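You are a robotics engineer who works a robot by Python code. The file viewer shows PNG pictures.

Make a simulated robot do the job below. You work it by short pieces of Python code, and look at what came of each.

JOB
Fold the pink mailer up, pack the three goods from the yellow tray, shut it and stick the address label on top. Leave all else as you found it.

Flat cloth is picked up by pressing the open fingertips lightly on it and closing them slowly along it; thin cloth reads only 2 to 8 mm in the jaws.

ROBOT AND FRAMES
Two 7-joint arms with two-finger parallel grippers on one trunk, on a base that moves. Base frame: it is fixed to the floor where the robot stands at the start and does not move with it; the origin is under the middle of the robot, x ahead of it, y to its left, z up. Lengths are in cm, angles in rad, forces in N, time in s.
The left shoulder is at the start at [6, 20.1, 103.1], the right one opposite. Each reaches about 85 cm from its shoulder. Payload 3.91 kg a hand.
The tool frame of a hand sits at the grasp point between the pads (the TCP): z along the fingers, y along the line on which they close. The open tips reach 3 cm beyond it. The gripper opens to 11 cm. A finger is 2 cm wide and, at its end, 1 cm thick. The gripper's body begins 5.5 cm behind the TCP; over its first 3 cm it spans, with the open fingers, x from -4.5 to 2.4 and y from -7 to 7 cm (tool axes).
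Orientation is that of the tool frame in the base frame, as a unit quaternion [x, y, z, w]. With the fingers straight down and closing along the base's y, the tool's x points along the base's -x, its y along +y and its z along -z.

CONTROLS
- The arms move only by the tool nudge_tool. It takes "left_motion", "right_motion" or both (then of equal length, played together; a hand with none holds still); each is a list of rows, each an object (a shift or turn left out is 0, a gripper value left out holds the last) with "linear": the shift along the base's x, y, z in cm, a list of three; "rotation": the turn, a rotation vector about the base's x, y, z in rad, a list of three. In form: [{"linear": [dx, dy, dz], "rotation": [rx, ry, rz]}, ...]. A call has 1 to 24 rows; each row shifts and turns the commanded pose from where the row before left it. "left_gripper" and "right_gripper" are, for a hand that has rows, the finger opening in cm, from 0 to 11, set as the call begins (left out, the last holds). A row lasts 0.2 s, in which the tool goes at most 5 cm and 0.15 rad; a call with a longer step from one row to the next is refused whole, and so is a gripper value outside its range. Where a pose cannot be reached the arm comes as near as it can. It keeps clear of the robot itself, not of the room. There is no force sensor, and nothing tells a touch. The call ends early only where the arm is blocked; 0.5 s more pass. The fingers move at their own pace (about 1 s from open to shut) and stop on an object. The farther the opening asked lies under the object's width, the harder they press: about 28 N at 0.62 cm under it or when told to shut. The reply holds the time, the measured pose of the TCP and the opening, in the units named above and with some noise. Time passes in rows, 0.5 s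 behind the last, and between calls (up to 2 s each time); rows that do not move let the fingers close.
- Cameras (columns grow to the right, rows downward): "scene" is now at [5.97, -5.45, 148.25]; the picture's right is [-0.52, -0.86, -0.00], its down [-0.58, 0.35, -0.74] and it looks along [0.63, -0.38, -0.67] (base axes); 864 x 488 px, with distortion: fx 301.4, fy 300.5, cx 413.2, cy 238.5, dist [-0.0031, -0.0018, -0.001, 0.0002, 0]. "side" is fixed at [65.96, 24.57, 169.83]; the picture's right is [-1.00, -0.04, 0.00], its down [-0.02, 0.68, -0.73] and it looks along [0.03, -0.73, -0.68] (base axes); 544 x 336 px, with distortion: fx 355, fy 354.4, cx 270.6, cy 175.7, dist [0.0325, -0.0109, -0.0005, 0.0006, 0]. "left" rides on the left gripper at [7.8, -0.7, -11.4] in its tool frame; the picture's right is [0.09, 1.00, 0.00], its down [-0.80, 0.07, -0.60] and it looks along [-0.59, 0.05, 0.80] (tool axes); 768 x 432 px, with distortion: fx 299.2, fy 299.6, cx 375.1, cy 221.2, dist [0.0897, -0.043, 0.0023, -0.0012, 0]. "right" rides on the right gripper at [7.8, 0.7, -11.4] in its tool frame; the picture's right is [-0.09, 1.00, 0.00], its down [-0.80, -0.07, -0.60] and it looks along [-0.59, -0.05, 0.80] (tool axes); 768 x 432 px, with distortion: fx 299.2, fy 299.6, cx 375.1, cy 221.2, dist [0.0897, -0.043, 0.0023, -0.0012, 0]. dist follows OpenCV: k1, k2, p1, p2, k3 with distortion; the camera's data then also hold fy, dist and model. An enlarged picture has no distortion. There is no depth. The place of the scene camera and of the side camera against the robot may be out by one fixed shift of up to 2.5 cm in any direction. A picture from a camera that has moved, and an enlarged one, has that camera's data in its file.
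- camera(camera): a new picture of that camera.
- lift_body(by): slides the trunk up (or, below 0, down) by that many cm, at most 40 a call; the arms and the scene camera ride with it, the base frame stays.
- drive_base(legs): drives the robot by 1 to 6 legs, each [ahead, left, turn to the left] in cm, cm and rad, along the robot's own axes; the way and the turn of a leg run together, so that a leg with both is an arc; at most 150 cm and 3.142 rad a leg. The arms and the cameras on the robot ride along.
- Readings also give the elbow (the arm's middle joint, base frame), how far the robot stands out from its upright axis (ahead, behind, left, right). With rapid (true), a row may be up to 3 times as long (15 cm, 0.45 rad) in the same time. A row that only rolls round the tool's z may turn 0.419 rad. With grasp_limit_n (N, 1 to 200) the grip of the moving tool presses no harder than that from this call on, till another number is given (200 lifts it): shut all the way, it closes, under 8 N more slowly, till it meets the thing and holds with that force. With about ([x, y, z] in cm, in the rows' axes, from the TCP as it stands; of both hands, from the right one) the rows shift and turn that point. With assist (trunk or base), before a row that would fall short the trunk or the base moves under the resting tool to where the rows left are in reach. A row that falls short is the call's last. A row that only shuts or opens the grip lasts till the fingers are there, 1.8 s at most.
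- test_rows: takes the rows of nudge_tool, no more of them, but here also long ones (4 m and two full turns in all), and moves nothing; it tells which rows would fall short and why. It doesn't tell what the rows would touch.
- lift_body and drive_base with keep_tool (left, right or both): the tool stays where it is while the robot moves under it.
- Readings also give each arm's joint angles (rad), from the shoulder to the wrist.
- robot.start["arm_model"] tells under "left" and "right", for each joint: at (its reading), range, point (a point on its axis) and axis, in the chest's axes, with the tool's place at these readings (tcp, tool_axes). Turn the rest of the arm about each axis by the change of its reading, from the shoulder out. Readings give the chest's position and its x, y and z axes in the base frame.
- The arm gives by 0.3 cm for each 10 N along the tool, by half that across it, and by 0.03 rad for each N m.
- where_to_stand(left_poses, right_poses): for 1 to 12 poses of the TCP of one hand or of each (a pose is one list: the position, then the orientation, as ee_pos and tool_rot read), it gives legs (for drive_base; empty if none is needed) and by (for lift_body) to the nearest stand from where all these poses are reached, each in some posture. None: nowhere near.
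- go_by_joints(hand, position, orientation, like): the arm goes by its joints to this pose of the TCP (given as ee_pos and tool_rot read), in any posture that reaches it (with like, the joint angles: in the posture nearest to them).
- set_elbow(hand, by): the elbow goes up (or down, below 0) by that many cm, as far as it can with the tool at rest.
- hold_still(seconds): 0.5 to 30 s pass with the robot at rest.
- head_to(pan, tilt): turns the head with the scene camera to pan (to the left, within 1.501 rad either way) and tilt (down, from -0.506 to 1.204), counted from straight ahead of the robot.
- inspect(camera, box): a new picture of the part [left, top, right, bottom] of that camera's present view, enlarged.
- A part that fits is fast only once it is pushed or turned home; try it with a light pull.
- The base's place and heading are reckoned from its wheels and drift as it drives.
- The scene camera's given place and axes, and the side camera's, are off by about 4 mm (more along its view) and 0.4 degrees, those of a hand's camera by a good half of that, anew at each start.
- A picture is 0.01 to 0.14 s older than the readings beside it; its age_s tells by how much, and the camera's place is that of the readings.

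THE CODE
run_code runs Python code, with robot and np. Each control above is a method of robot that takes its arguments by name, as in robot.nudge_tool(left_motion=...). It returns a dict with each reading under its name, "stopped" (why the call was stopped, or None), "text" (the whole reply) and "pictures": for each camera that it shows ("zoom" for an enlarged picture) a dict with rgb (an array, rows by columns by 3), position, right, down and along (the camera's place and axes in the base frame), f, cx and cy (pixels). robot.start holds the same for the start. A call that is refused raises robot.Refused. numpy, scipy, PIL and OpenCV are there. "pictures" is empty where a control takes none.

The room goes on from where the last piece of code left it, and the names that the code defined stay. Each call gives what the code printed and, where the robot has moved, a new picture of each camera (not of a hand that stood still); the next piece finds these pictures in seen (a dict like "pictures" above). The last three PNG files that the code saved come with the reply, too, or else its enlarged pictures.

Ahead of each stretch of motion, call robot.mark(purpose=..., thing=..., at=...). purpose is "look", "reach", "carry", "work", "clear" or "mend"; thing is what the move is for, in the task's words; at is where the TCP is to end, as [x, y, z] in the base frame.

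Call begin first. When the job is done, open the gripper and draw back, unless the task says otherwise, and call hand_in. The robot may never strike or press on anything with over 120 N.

Request:
begin()

```text
The code runs in /workdir/runs/start0.
time_s: 0.0
left_ee_pos: [37.77, -2.4, 114.86]
left_tool_rot: [0.0, 1.0, 0.001, -0.001]
left_grip_width: 10.99
left_joint angles: [-0.784, 0.454, 0.016, 1.368, -0.25, 1.576, 0.831]
left_elbow: [16.58, 20.64, 135.37]
right_ee_pos: [33.64, -38.87, 113.61]
right_tool_rot: [0.0, 1.0, 0.001, -0.001]
right_grip_width: 10.98
right_joint angles: [0.262, -0.082, 0.017, 1.59, -0.337, 1.546, -0.251]
right_elbow: [3.33, -30.8, 134.93]
trunk travel left (down, up): [-47.5, 11.5]
robot x, y, heading: [0.07, -0.02, 0.002]
stands out: [43.0, 28.7, 29.8, 45.9]
chest position: [0.04, -0.04, 103.13]
chest axes: [[1.0, 0.0, -0.0012], [0.0, 1.0, 0.0009], [0.0012, -0.0009, 1.0]]
head pan, tilt: [-0.543, 0.738]
at 0 s; pictures: scene, right, left, side
```

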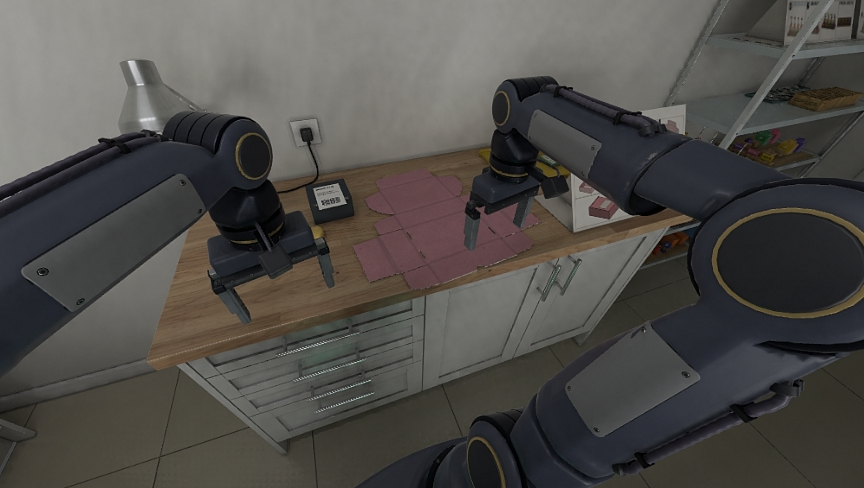

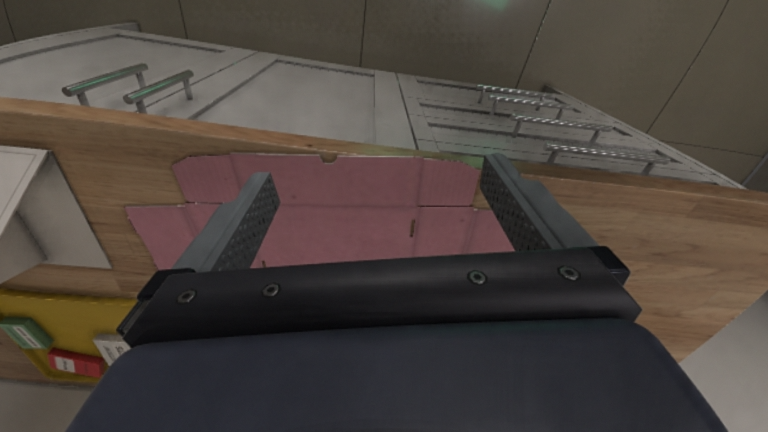

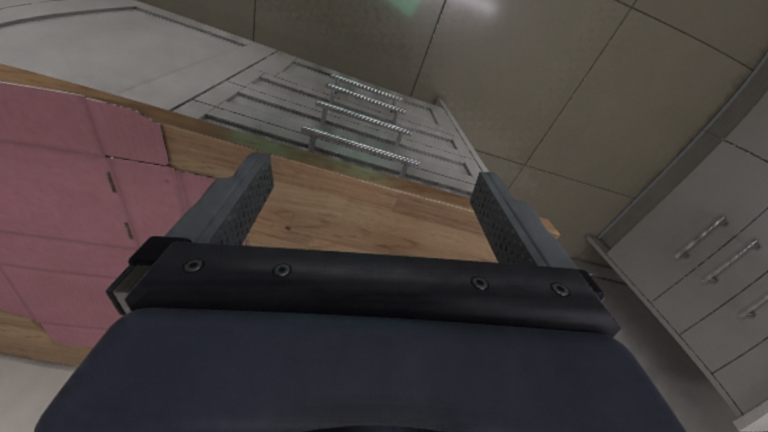

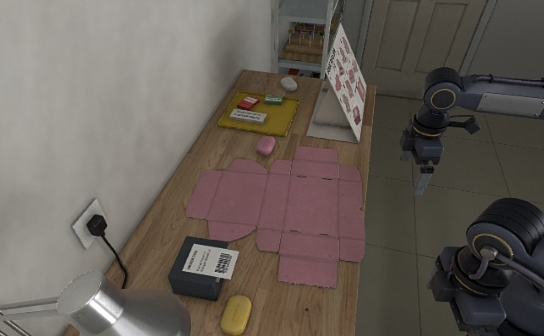

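```python
import json
print(robot.start.keys())
print(json.dumps(robot.start['arm_model'],default=lambda o: np.asarray(o).tolist())[:3000])
for k,v in robot.start['pictures'].items():
    print(k,{a:(b if a!='rgb' else b.shape) for a,b in v.items()})
r=robot.inspect(camera='side',box=[170,130,380,300])
print({a:(b if a!='rgb' else b.shape) for a,b in r['pictures']['zoom'].items()})
r=robot.inspect(camera='side',box=[290,10,390,150])
r=robot.inspect(camera='scene',box=[530,90,720,240])
```

```text
dict_keys(['stopped', 'text', 'time_s', 'left_ee_pos', 'left_tool_rot', 'left_grip_width', 'left_joint angles', 'left_elbow', 'right_ee_pos', 'right_tool_rot', 'right_grip_width', 'right_joint angles', 'right_elbow', 'trunk travel left (down, up)', 'robot x, y, heading', 'stands out', 'chest position', 'chest axes', 'head pan, tilt', 'pictures', 'arm_model'])
{"left": {"at": [-0.78348, 0.45344, 0.01641, 1.36781, -0.24871, 1.57603, 0.83008], "range": [[-2.25147, 2.25147], [-1.46608, 2.05949], [-2.56563, 2.56563], [0.03491, 2.6529], [-2.86234, 2.86234], [-2.00713, 2.00713], [-3.00197, 3.00197]], "point": [[5.9, 14.7, -15.1], [5.88, 20.23, 0.01], [9.01, 20.42, 9.65], [16.33, 20.86, 32.15], [23.07, 13.49, 32.22], [37.39, -2.16, 32.37], [37.4, -2.17, 25.37]], "axis": [[-0.0011, 0.3437, 0.9391], [0.706, 0.6653, -0.2427], [-0.3093, -0.0186, -0.9508], [0.7164, 0.653, -0.2458], [-0.6749, 0.7379, -0.0069], [0.7379, 0.6749, 0.0004], [-0.0014, 0.0009, 1.0]], "slides": [false, false, false, false, false, false, false], "tcp": [37.42, -2.18, 11.86], "tool_axes": [[-1.0, -0.0001, -0.0014], [-0.0001, 1.0, -0.0009], [0.0014, -0.0009, -1.0]]}, "right": {"at": [0.26232, -0.08151, 0.0171, 1.5893, -0.33755, 1.54689, -0.25185], "range": [[-2.25147, 2.25147], [-1.46608, 2.05949], [-2.56563, 2.56563],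 [0.03491, 2.6529], [-2.86234, 2.86234], [-2.00713, 2.00713], [-3.00197, 3.00197]], "point": [[5.9, -14.55, -15.08], [5.88, -20.05, 0.05], [5.07, -23.31, 9.62], [3.18, -30.91, 31.94], [12.85, -33.39, 31.72], [33.39, -38.68, 31.24], [33.4, -38.68, 24.24]], "axis": [[0.0011, 0.3421, -0.9397], [0.259, 0.9075, 0.3307], [-0.0797, -0.3211, 0.9437], [0.2424, 0.912, 0.3308], [0.9682, -0.2492, -0.0226], [0.2492, 0.9684, -0.0003], [0.0012, -0.0006, -1.0]], "slides": [false, false, false, false, false, false, false], "tcp": [33.41, -38.69, 10.74], "tool_axes": [[-1.0, 0.0001, -0.0012], [0.0001, 1.0, -0.0006], [0.0012, -0.0006, -1.0]]}}
scene {'position': array([  5.97,  -5.45, 148.25]), 'right': array([-5.171e-01, -8.559e-01, -1.000e-04]), 'down': array([-0.5767,  0.3486, -0.7388]), 'along': array([ 0.6324, -0.382 , -0.6739]), 'f': 301.4, 'cx': 413.2, 'cy': 238.5, 'fy': 300.5, 'dist': array([-0.0031, -0.0018, -0.001 ,  0.0002,  0.    ]), 'model': 'radial', 'age_s': 0.042, 'rgb': (488, 864, 3)}
right {'position': array([ 25.93, -38.17, 125.22]), 'right': array([0.0876, 0.9961, 0.0029]), 'down': array([ 0.8025, -0.0723,  0.5923]), 'along': array([ 0.5901, -0.0494, -0.8058]), 'f': 299.2, 'cx': 375.1, 'cy': 221.2, 'fy': 299.6, 'dist': array([ 0.0897, -0.043 ,  0.0023, -0.0012,  0.    ]), 'model': 'radial', 'age_s': 0.038, 'rgb': (432, 768, 3)}
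left {'position': array([ 29.83,  -3.08, 126.19]), 'right': array([-0.0882,  0.9961,  0.0019]), 'down': array([0.8009, 0.0698, 0.5948]), 'along': array([ 0.5924,  0.0539, -0.8038]), 'f': 299.2, 'cx': 375.1, 'cy': 221.2, 'fy': 299.6, 'dist': array([ 0.0897, -0.043 ,  0.0023, -0.0012,  0.    ]), 'model': 'radial', 'age_s': 0.043, 'rgb': (432, 768, 3)}
side {'position': array([ 65.96,  24.57, 169.83]), 'right': array([-0.9993, -0.0361,  0.    ]), 'down': array([-0.0247,  0.6829, -0.7301]), 'along': array([ 0.0264, -0.7296, -0.6834]), 'f': 355.0, 'cx': 270.6, 'cy': 175.7, 'fy': 354.4, 'dist': array([ 0.0325, -0.0109, -0.0005,  0.0006,  0.    ]), 'model': 'radial', 'age_s': 0.016, 'rgb': (336, 544, 3)}
{'position': array([ 65.96,  24.57, 169.83]), 'right': array([-0.9993, -0.0361,  0.    ]), 'down': array([-0.0247,  0.6829, -0.7301]), 'along': array([ 0.0264, -0.7296, -0.6834]), 'f': 695.6, 'cx': 263.5, 'cy': 89.5, 'age_s': 0.016, 'rgb': (333, 544, 3)}
at 0 s; pictures: 002_zoom.png, 003_zoom.png, 004_zoom.png
```

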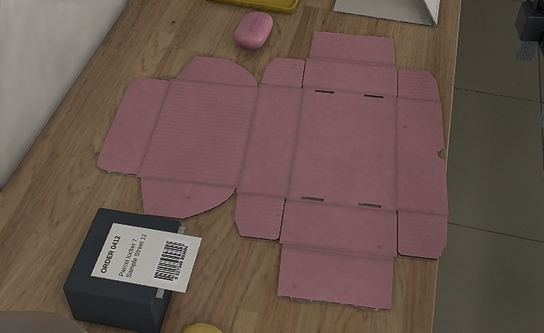

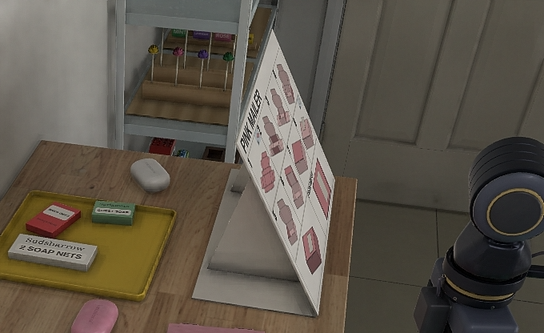

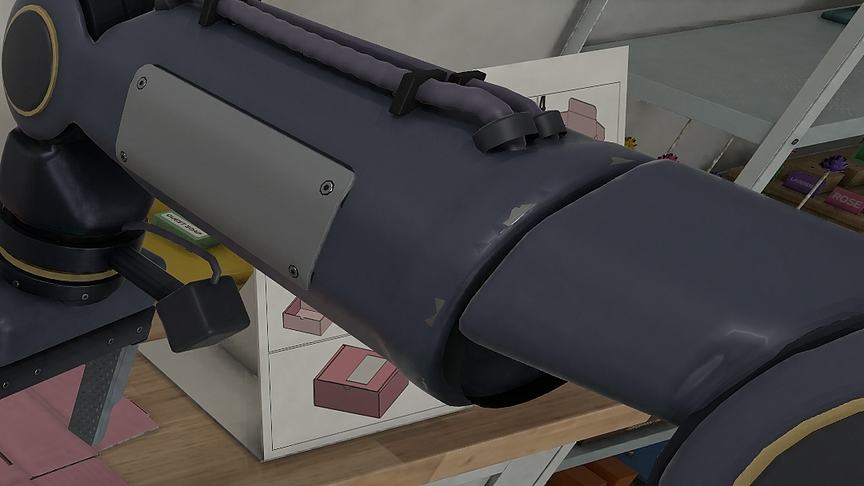

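```python
import cv2
from PIL import Image
def save(name,a): Image.fromarray(np.asarray(a).astype(np.uint8)).save(name)
def ray(p,u,v):
    # pixel -> unit ray in base frame
    if 'dist' in p:
        K=np.array([[p['f'],0,p['cx']],[0,p.get('fy',p['f']),p['cy']],[0,0,1]])
        x,y=cv2.undistortPointsIter(np.array([[[u,v]]],float),K,np.array(p['dist']),None,None,(3,50,1e-9))[0,0]
    else:
        x=(u-p['cx'])/p['f']; y=(v-p['cy'])/p['f']
    d=np.array(p['along'])+x*np.array(p['right'])+y*np.array(p['down'])
    return d/np.linalg.norm(d)
def proj(p,P):
    P=np.atleast_2d(np.asarray(P,float))-np.array(p['position'])
    z=P@np.array(p['along']); x=P@np.array(p['right'])/z; y=P@np.array(p['down'])/z
    if 'dist' in p:
        k1,k2,p1,p2,k3=p['dist']; r2=x*x+y*y; c=1+k1*r2+k2*r2**2+k3*r2**3
        x,y=x*c+2*p1*x*y+p2*(r2+2*x*x), y*c+p1*(r2+2*y*y)+2*p2*x*y
    return np.stack([p['f']*x+p['cx'],p.get('fy',p['f'])*y+p['cy']],-1)
def onz(p,u,v,z):
    d=ray(p,u,v); o=np.array(p['position']); return o+d*(z-o[2])/d[2]
def tri(obs):
    A=np.zeros((3,3)); b=np.zeros(3)
    for p,u,v in obs:
        d=ray(p,u,v); M=np.eye(3)-np.outer(d,d); A+=M; b+=M@np.array(p['position'])
    X=np.linalg.solve(A,b)
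    res=[np.linalg.norm(np.cross(X-np.array(p['position']),ray(p,u,v))) for p,u,v in obs]
    return X,np.round(res,2)
def Z(cam,box): return robot.inspect(camera=cam,box=box)['pictures']['zoom']
z1=Z('side',[305,15,385,145]); 
print(z1['rgb'].shape,z1['f'])
za=Z('side',[315,18,375,75]); zb=Z('side',[315,55,375,112]); zc=Z('side',[315,90,375,147])
for i,z in enumerate([za,zb,zc]): print(z['rgb'].shape,z['f'])
```

```text
(333, 544, 3) 914.6
(333, 544, 3) 2087.8
(333, 544, 3) 2078.5
(333, 544, 3) 2072.3
at 0 s; pictures: 006_zoom.png, 007_zoom.png, 008_zoom.png
```

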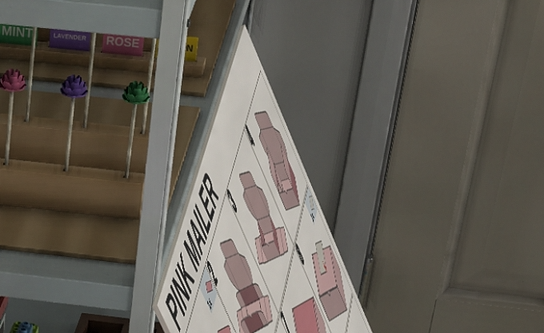

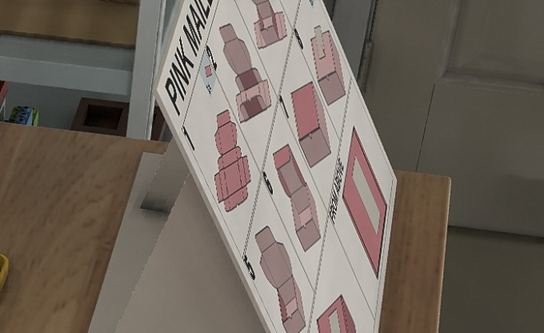

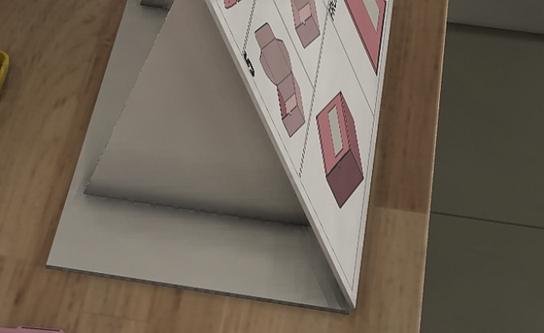

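```python
s1=Z('scene',[340,155,560,300])
s2=Z('side',[255,135,375,215]); s3=Z('side',[255,215,375,295])
for z in (s1,s2,s3): print(z['rgb'].shape,z['f'])
save('a.png',cv2.resize(s2['rgb'],None,fx=2,fy=2,interpolation=cv2.INTER_CUBIC))
save('b.png',cv2.resize(s3['rgb'],None,fx=2,fy=2,interpolation=cv2.INTER_CUBIC))
save('c.png',cv2.resize(s1['rgb'],None,fx=1.5,fy=1.5,interpolation=cv2.INTER_CUBIC))
```

```text
(486, 864, 3) 1007.0
(333, 544, 3) 1475.3
(333, 544, 3) 1478.4
at 0 s; pictures: a.png, b.png, c.png
```

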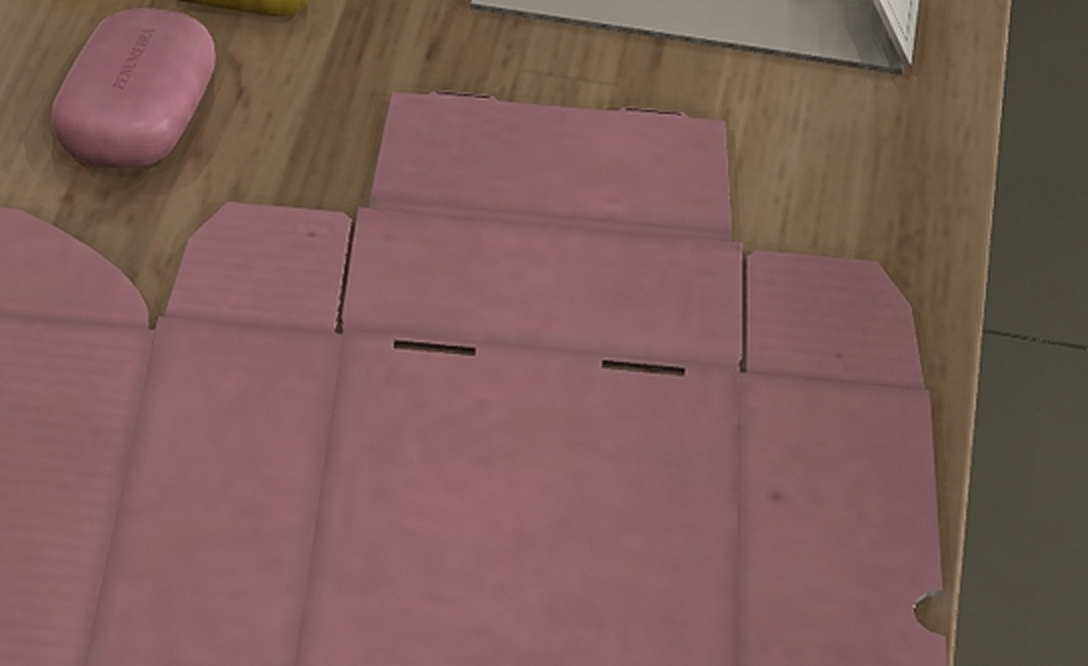

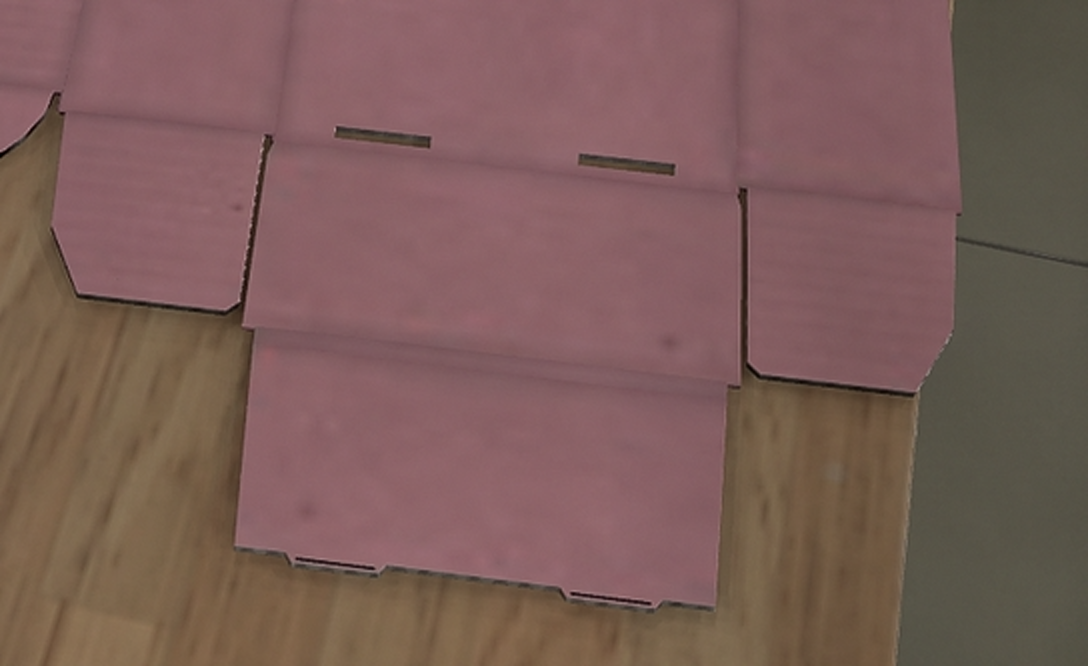

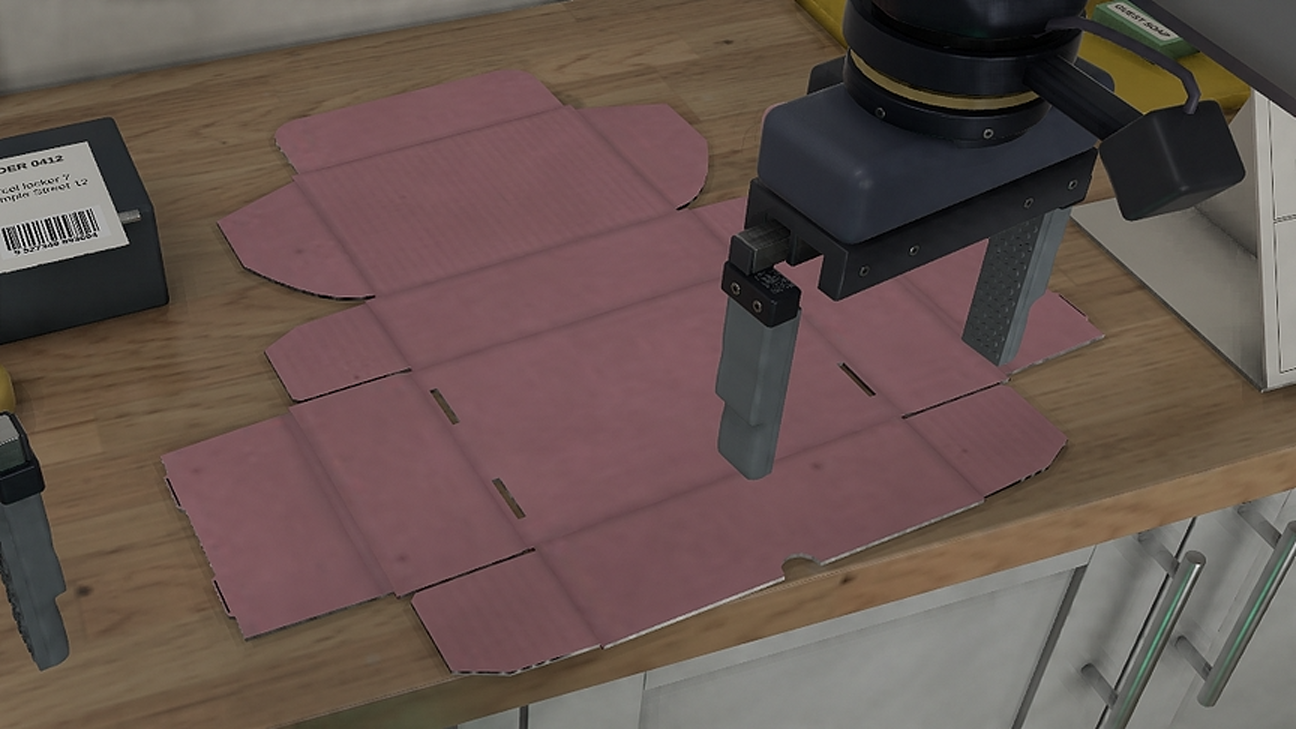

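```python
r1=Z('right',[290,130,510,270]); r2=Z('right',[110,130,330,280]); l1=Z('left',[20,80,230,270])
for n,z in zip('abc',(r1,r2,l1)):
    print(z['rgb'].shape,z['f']); save(n+'.png',cv2.resize(z['rgb'],None,fx=1.5,fy=1.5,interpolation=cv2.INTER_CUBIC))
```

```text
(435, 768, 3) 936.6
(435, 768, 3) 875.6
(435, 768, 3) 704.8
at 0 s; pictures: a.png, b.png, c.png
```

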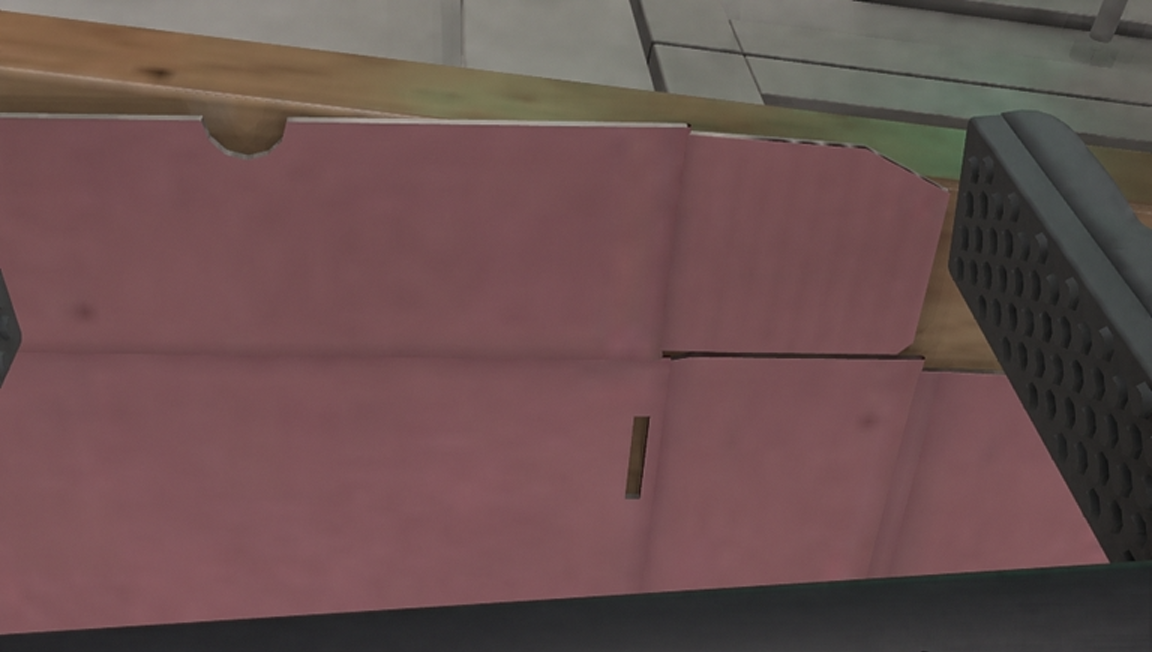

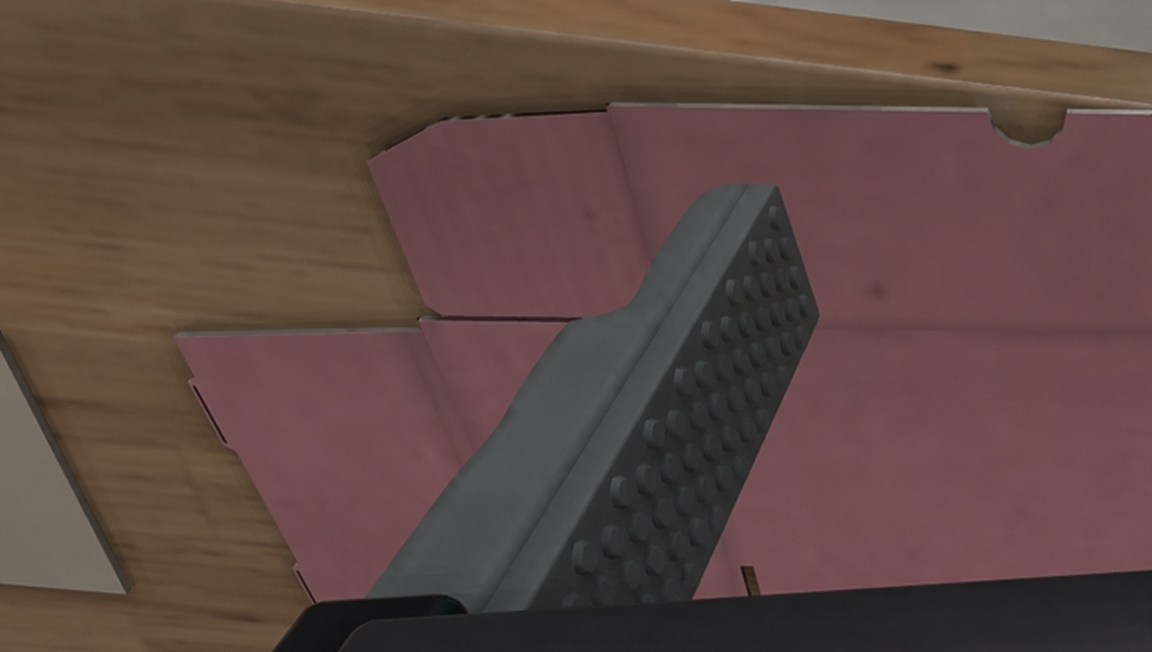

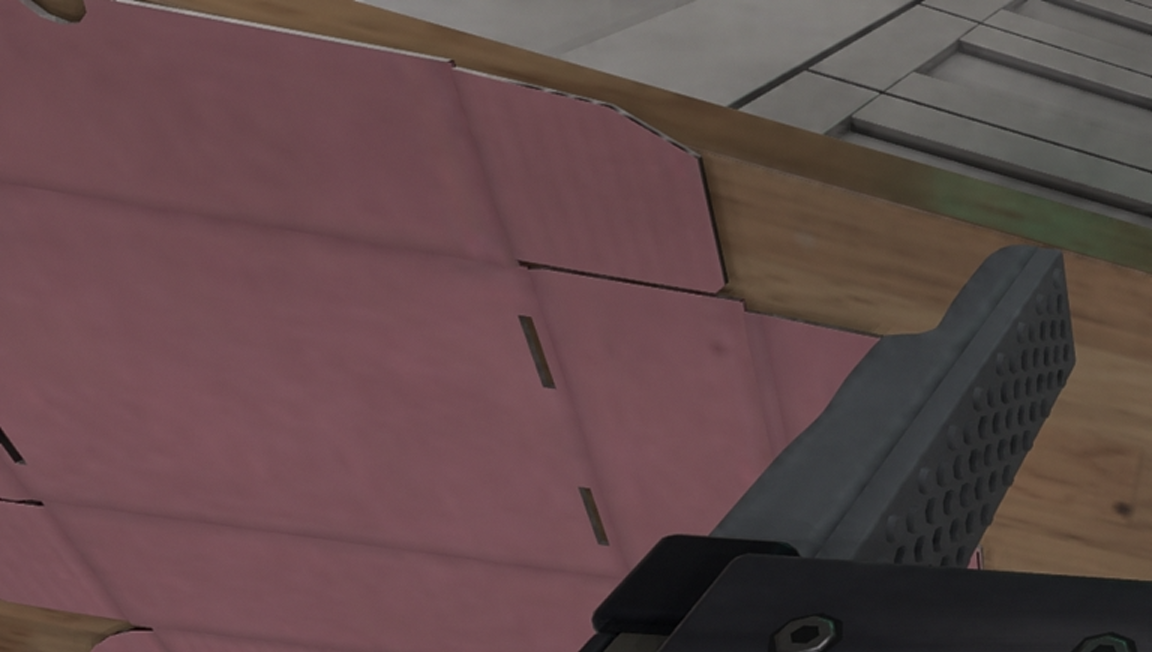

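```python
F={'A':[(641,417),(525,317),(521,517),(675,169)],'B':[(633,497),(548,387),(496,480),(579,159)],
'C':[(663,354),(519,262),(534,549),(743,189)],'D':[(689,126),(453,63),(603,647),(961,213)],
'E':[(923,358),(744,301),(397,597),(740,386)],'F':[(869,420),(718,348),(402,558),(669,342)]}
def px(uv,s): return ((uv[0]+.5)/s-.5,(uv[1]+.5)/s-.5)
for k,f in F.items():
    o=[(r1,*px(f[0],1.5)),(l1,*px(f[1],1.5)),(s1,*px(f[2],1.5)),(s3,*px(f[3],2))]
    X,res=tri(o[:2]); X2,res2=tri(o[2:])
    print(k,X.round(2),res,'fixed',X2.round(2),res2, 'scene@z',(onz(*o[2],X[2])-X).round(2),'side@z',(onz(*o[3],X[2])-X).round(2))
```

```text
A [ 51.14 -34.86  90.88] [0.1 0.1] fixed [ 51.62 -36.47  90.9 ] [0.15 0.15] scene@z [ 0.59 -1.78 -0.  ] side@z [ 0.46 -1.44  0.  ]
B [ 54.16 -35.16  90.97] [0.11 0.11] fixed [ 54.76 -36.88  90.77] [0.15 0.15] scene@z [ 0.53 -1.78  0.  ] side@z [ 0.61 -1.37  0.  ]
C [ 48.91 -34.19  90.85] [0.12 0.12] fixed [ 49.43 -35.84  90.79] [0.17 0.17] scene@z [ 0.58 -1.81  0.  ] side@z [ 0.52 -1.4   0.  ]
D [ 41.92 -33.47  90.73] [0.06 0.06] fixed [ 42.37 -35.21  90.69] [0.18 0.18] scene@z [ 0.53 -1.93  0.  ] side@z [ 0.45 -1.5   0.  ]
E [ 49.78 -26.59  90.84] [0.1 0.1] fixed [ 50.31 -28.25  90.73] [0.15 0.15] scene@z [ 0.53 -1.77  0.  ] side@z [ 0.53 -1.41  0.  ]
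F [ 51.78 -28.03  91.01] [0.1 0.1] fixed [ 52.39 -29.72  90.82] [0.14 0.14] scene@z [ 0.55 -1.76  0.  ] side@z [ 0.63 -1.39  0.  ]
at 0 s; pictures: none, as the robot has not moved
```

```python
OFF={'scene':np.array([-0.55,1.8,0.0]),'side':np.array([-0.53,1.42,0.0])}
def fix(p,cam):
    q=dict(p); q['position']=np.array(p['position'])+OFF.get(cam,0); return q
def ZZ(cam,box): return fix(Z(cam,box),cam)
def warp(ps,O,U,V,W,H,s):
    # plane image: pixel (i,j) -> O+U*i/s+V*j/s
    ii,jj=np.meshgrid(np.arange(W),np.arange(H))
    P=np.array(O)+ii[...,None]*np.array(U)/s+jj[...,None]*np.array(V)/s
    out=np.zeros((H,W,3),np.float32); wt=np.zeros((H,W),np.float32)
    for p in ps:
        uv=proj(p,P.reshape(-1,3)).reshape(H,W,2).astype(np.float32)
        h,w=p['rgb'].shape[:2]
        m=np.clip(np.minimum(np.minimum(uv[...,0],w-1-uv[...,0]),np.minimum(uv[...,1],h-1-uv[...,1])),0,30)
        im=cv2.remap(p['rgb'],uv[...,0],uv[...,1],cv2.INTER_CUBIC).astype(np.float32)
        out+=im*m[...,None]; wt+=m
    return (out/np.maximum(wt,1e-6)[...,None]).clip(0,255).astype(np.uint8)
tiles=[]
for x0 in range(160,380,70):
    for y0 in range(125,300,42):
        tiles.append(ZZ('side',[x0,y0,x0+90,y0+55]))
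def top(ps,z,x0,x1,y0,y1,s,grid=5):
    im=warp(ps,[x1,y1,z],[0,-1,0],[-1,0,0],int((y1-y0)*s),int((x1-x0)*s),s).copy()
    if grid:
        for x in np.arange(np.ceil(x0/grid)*grid,x1,grid):
            j=int(round((x1-x)*s)); cv2.line(im,(0,j),(12,j),(255,255,0),1); cv2.putText(im,str(int(x)),(14,j+4),0,0.45,(255,255,0),1)
            for y in np.arange(np.ceil(y0/grid)*grid,y1,grid):
                i=int(round((y1-y)*s)); cv2.circle(im,(i,j),1,(0,255,255),-1)
        for y in np.arange(np.ceil(y0/grid)*grid,y1,grid):
            i=int(round((y1-y)*s)); cv2.line(im,(i,0),(i,12),(255,255,0),1); cv2.putText(im,str(int(y)),(i-12,26),0,0.45,(255,255,0),1)
    return im
im=top(tiles,90.85,38,98,-80,-12,18)
save('a.png',im)
```

```text
Traceback (most recent call last):
  File "code6", line 21, in <module>
    tiles.append(ZZ('side',[x0,y0,x0+90,y0+55]))
                 ~~^^^^^^^^^^^^^^^^^^^^^^^^^^^^
  File "code6", line 5, in ZZ
    def ZZ(cam,box): return fix(Z(cam,box),cam)
                                ~^^^^^^^^^
  File "code2", line 30, in Z
    def Z(cam,box): return robot.inspect(camera=cam,box=box)['pictures']['zoom']
                           ~~~~~~~~~~~~~^^^^^^^^^^^^^^^^^^^^
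Refused: 348 is not a number from 0 to 336
at 0 s; pictures: 016_zoom.png, 017_zoom.png, 018_zoom.png
```

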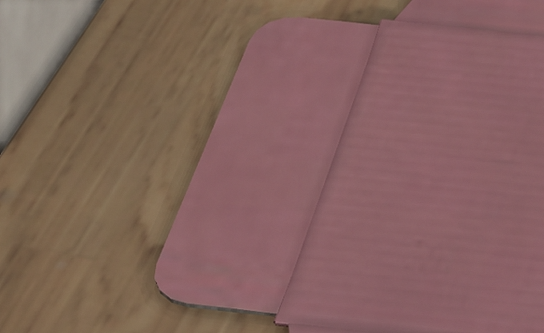

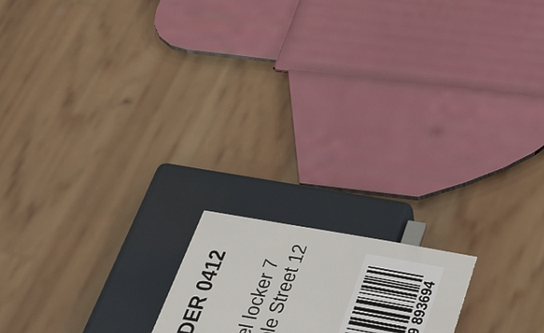

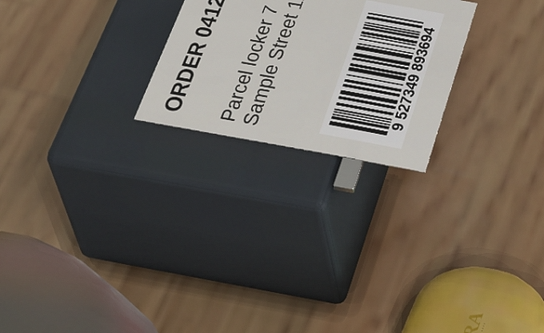

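```python
def top(ps,z,x0,x1,y0,y1,s,grid=5):
    im=warp(ps,[x1,y1,z],[0,-1,0],[-1,0,0],int((y1-y0)*s),int((x1-x0)*s),s).copy()
    if grid:
        for x in np.arange(np.ceil(x0/grid)*grid,x1,grid):
            j=int(round((x1-x)*s)); cv2.line(im,(0,j),(12,j),(255,255,0),1); cv2.putText(im,str(int(x)),(14,j+4),0,0.45,(255,255,0),1)
            for y in np.arange(np.ceil(y0/grid)*grid,y1,grid):
                i=int(round((y1-y)*s)); cv2.circle(im,(i,j),1,(0,255,255),-1)
        for y in np.arange(np.ceil(y0/grid)*grid,y1,grid):
            i=int(round((y1-y)*s)); cv2.line(im,(i,0),(i,12),(255,255,0),1); cv2.putText(im,str(int(y)),(i-12,26),0,0.45,(255,255,0),1)
    return im
tiles0=[]
for x0 in range(150,380,70):
    for y0 in list(range(55,280,42))+[281]:
        tiles0.append(ZZ('side',[x0,y0,x0+90,y0+55]))
im=top(tiles0,90.85,38,98,-80,-12,18)
save('a.png',im)
im=top(tiles0,90.85,35,105,-125,5,10)
save('b.png',im)
```

```text
at 0 s; pictures: a.png, b.png
```

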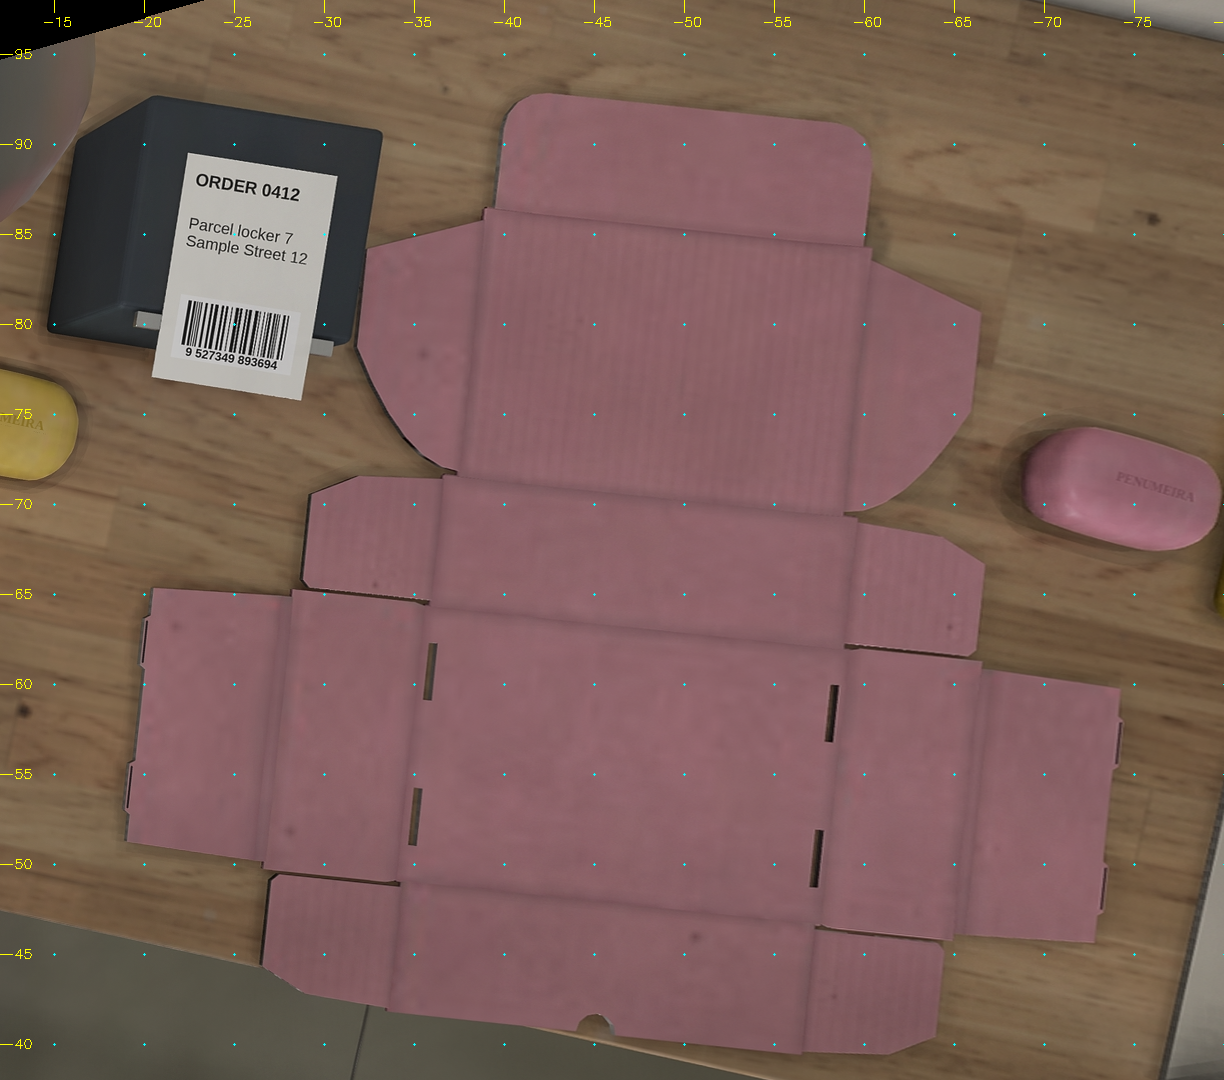

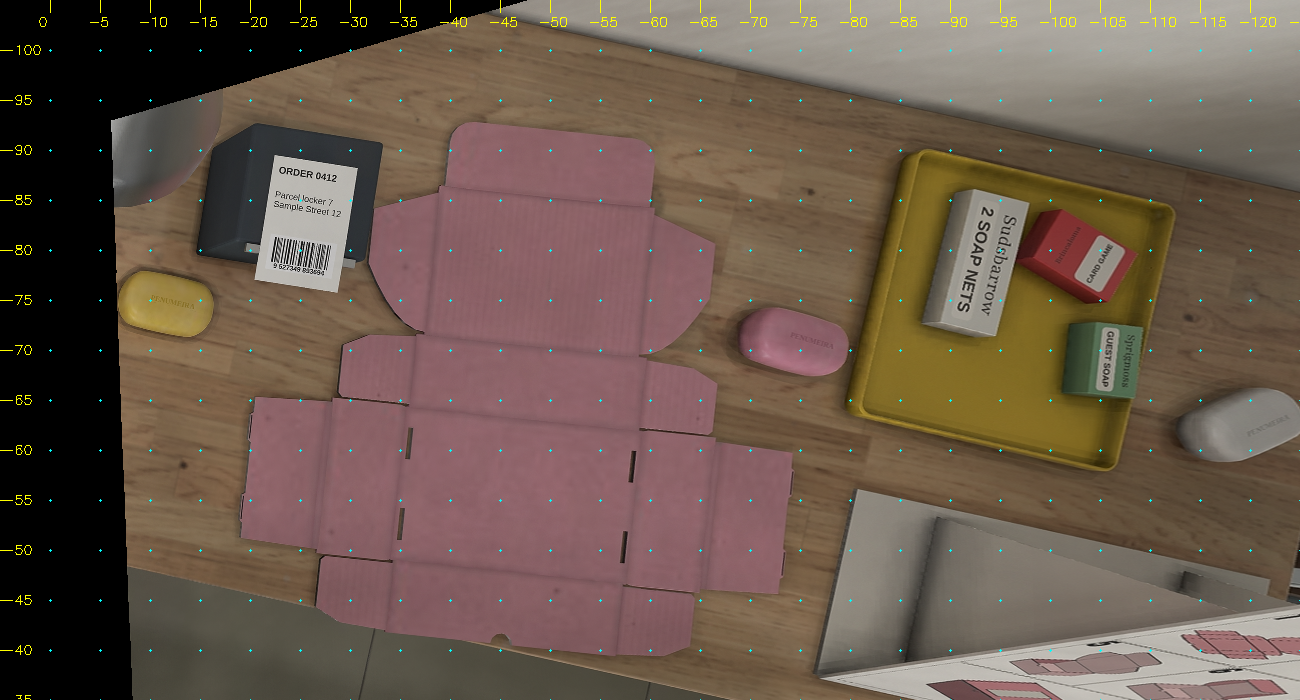

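```python
ct=[]
for y0 in range(15,130,22):
    ct.append(ZZ('side',[318,y0,373,y0+33]))
TL=ray(zb,156,88); TR=ray(za,245,25); BL=ray(zc,354,312); BR=ray(zb,396,178)
# TL + BR = TR + BL
A=np.stack([TL,BR,-TR],1); t=np.linalg.solve(A,BL)
o=fix(zc,'side')['position']; s=(90.7-o[2])/BL[2]
pBL=o+BL*s; pTL=o+TL*t[0]*s; pBR=o+BR*t[1]*s; pTR=o+TR*t[2]*s
print(pBL,pTL,pBR,pTR)
U=pTR-pTL; V=pBL-pTL; print(np.linalg.norm(U),np.linalg.norm(V),U@V)
s=32
im=warp(ct,pTL,U/np.linalg.norm(U),V/np.linalg.norm(V),int(np.linalg.norm(U)*s),int(np.linalg.norm(V)*s),s)
save('a.png',im)
```

```text
[ 37.27001145 -76.62909672  90.7       ] [ 51.79985516 -81.3942986  116.36568091] [  27.78226932 -119.86433117   90.1358841 ] [  42.31211303 -124.62953305  115.80156501]
44.2676063841703 29.875586746765766 -53.69079147712936
at 0 s; pictures: a.png
```

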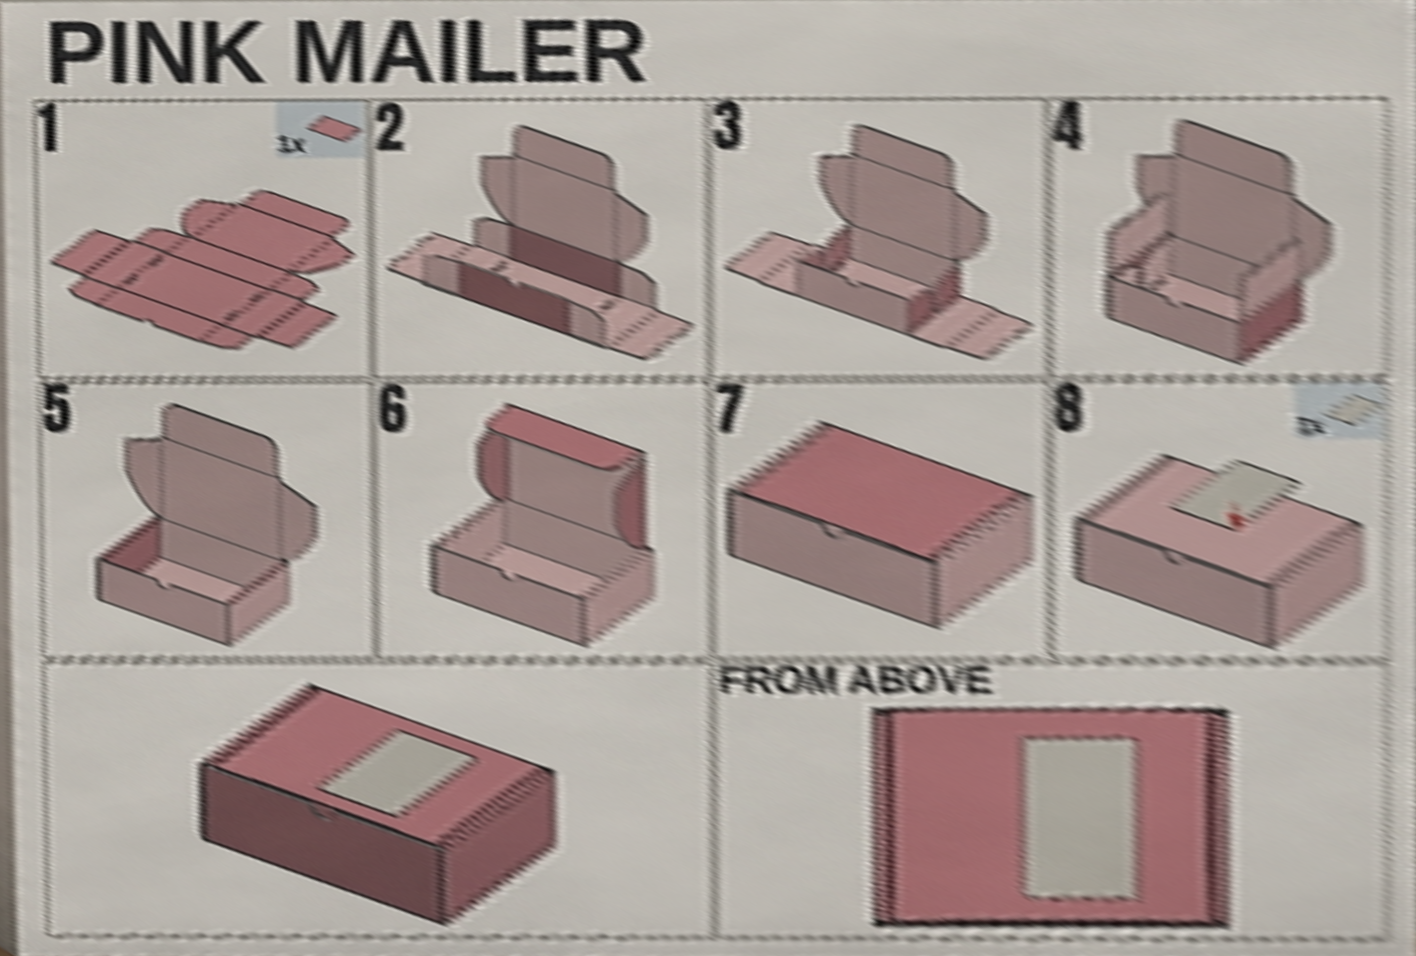

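```python
st=[]
for x0 in range(290,580,110):
    for y0 in range(150,300,62):
        st.append(ZZ('scene',[x0,y0,x0+144,y0+81]))
imS=top(st,90.85,38,98,-80,-12,18)
save('a.png',imS)
za=ZZ('scene',[345,225,425,300]); save('b.png',cv2.resize(za['rgb'],None,fx=1.5,fy=1.5,interpolation=cv2.INTER_CUBIC))
zb=ZZ('scene',[355,160,475,230]); save('c.png',cv2.resize(zb['rgb'],None,fx=1.5,fy=1.5,interpolation=cv2.INTER_CUBIC))
```

```text
at 0 s; pictures: a.png, b.png, c.png
```

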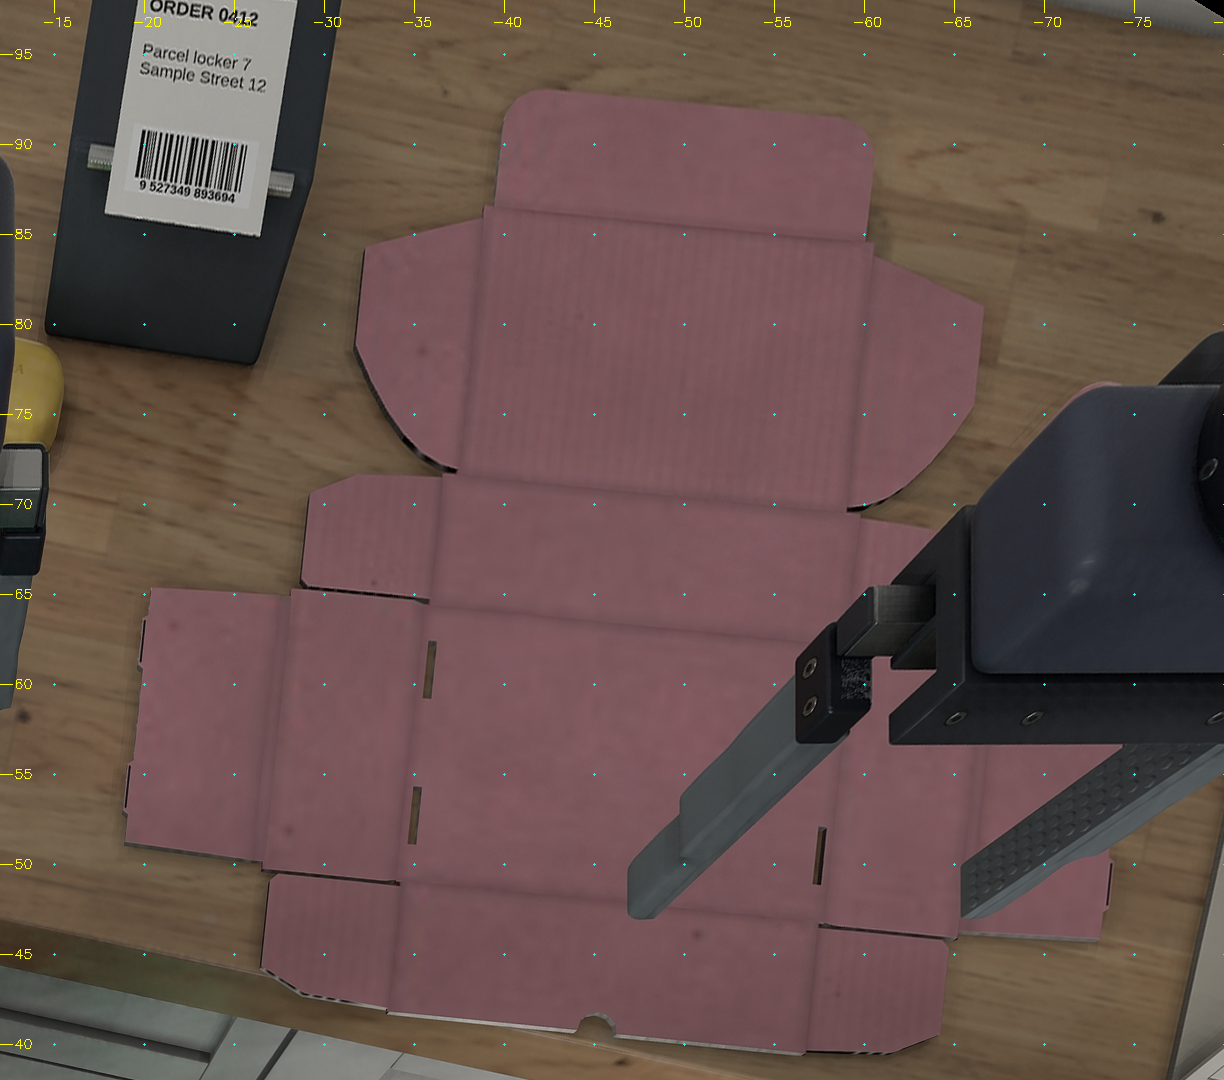

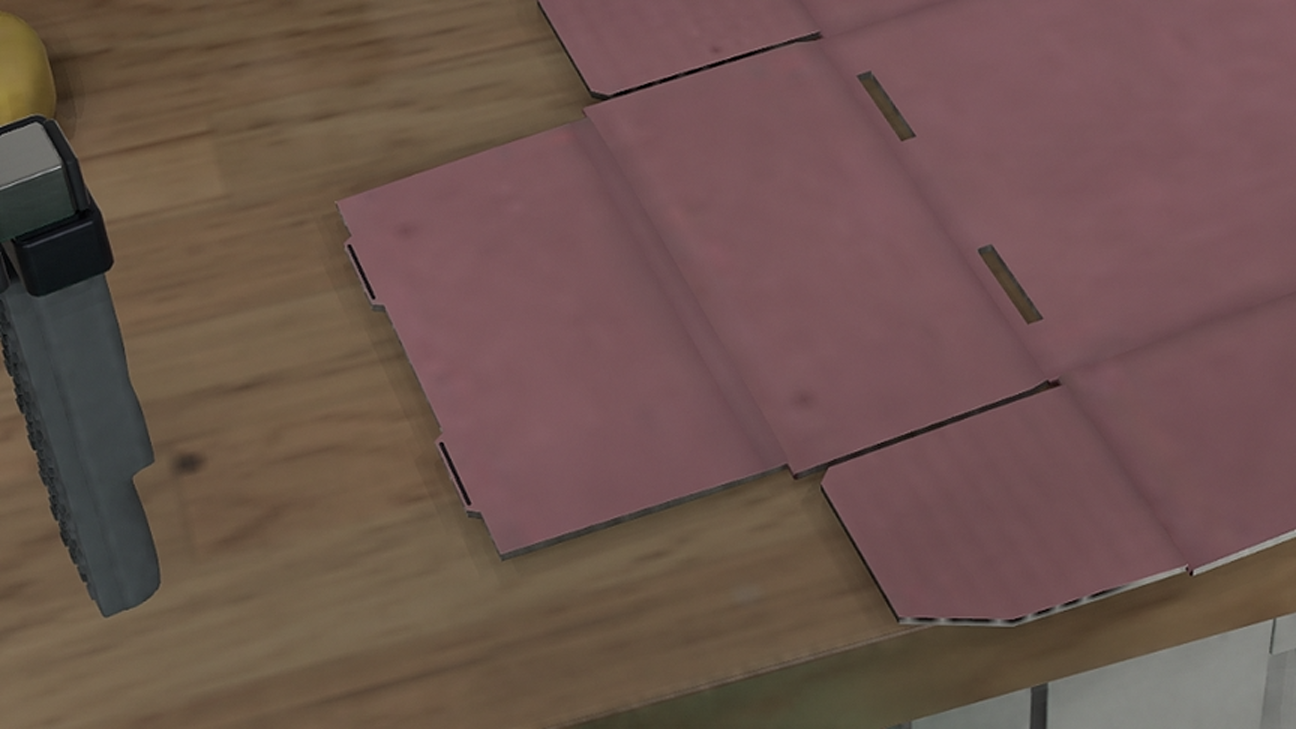

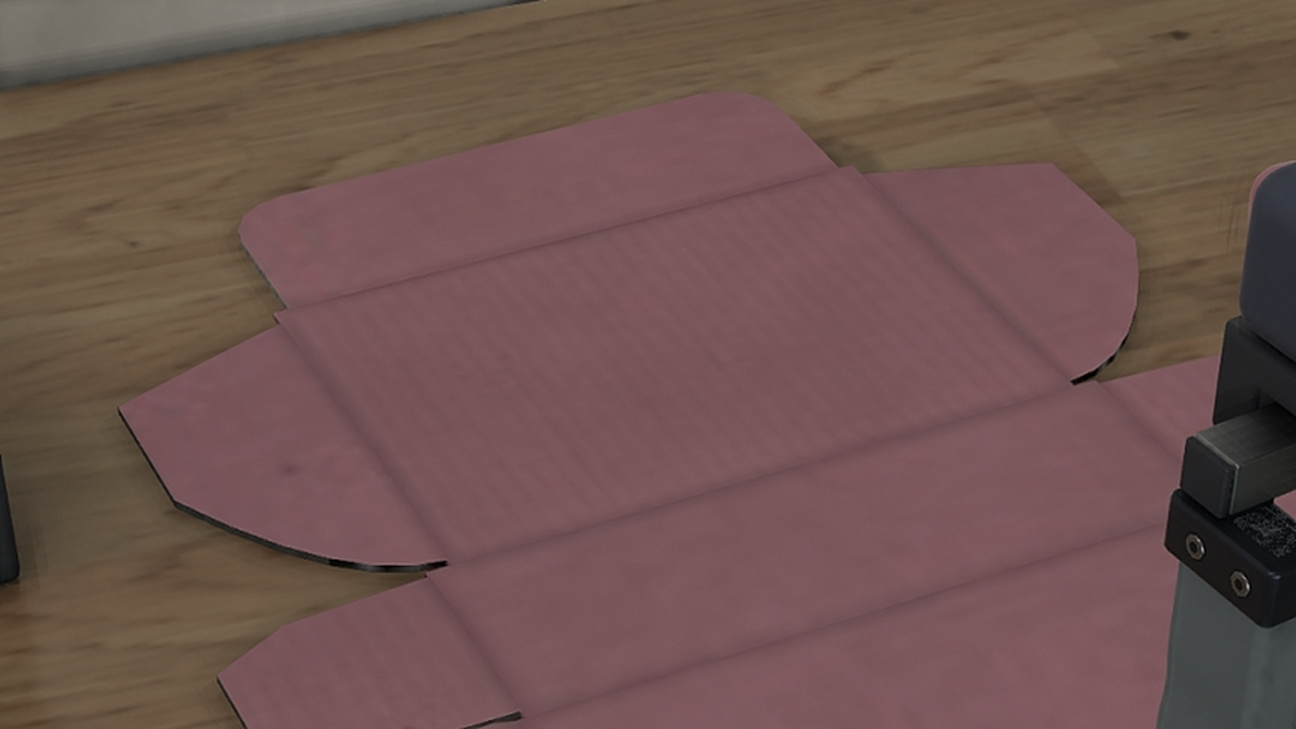

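```python
from scipy.spatial.transform import Rotation as Rot
from scipy.optimize import least_squares
# blank-aligned top view
th=-0.099; C0=np.array([55.45,-46.6,90.85])
def frame(th): return np.array([np.cos(th),np.sin(th),0]),np.array([-np.sin(th),np.cos(th),0])
def topf(ps,C,th,v0,v1,u0,u1,s,grid=2):
    V,U=frame(th)
    im=warp(ps,C+V*v1+U*u1,-U,-V,int((u1-u0)*s),int((v1-v0)*s),s).copy()
    for v in np.arange(np.ceil(v0/grid)*grid,v1,grid):
        j=int(round((v1-v)*s)); cv2.putText(im,'%g'%v,(2,j+4),0,0.4,(255,255,0),1)
        for u in np.arange(np.ceil(u0/grid)*grid,u1,grid):
            cv2.circle(im,(int(round((u1-u)*s)),j),1,(0,255,255),-1)
    for u in np.arange(np.ceil(u0/grid)*grid,u1,grid):
        cv2.putText(im,'%g'%u,(int(round((u1-u)*s))-8,12),0,0.4,(255,255,0),1)
    return im
save('a.png',topf(tiles0,C0,th,-17,17,-2,30,36))
save('b.png',topf(tiles0,C0,th,-17,17,-30,2,36))
save('c.png',topf(tiles0,C0,th,12,39,-20,20,32))
```

```text
at 0 s; pictures: a.png, b.png, c.png
```

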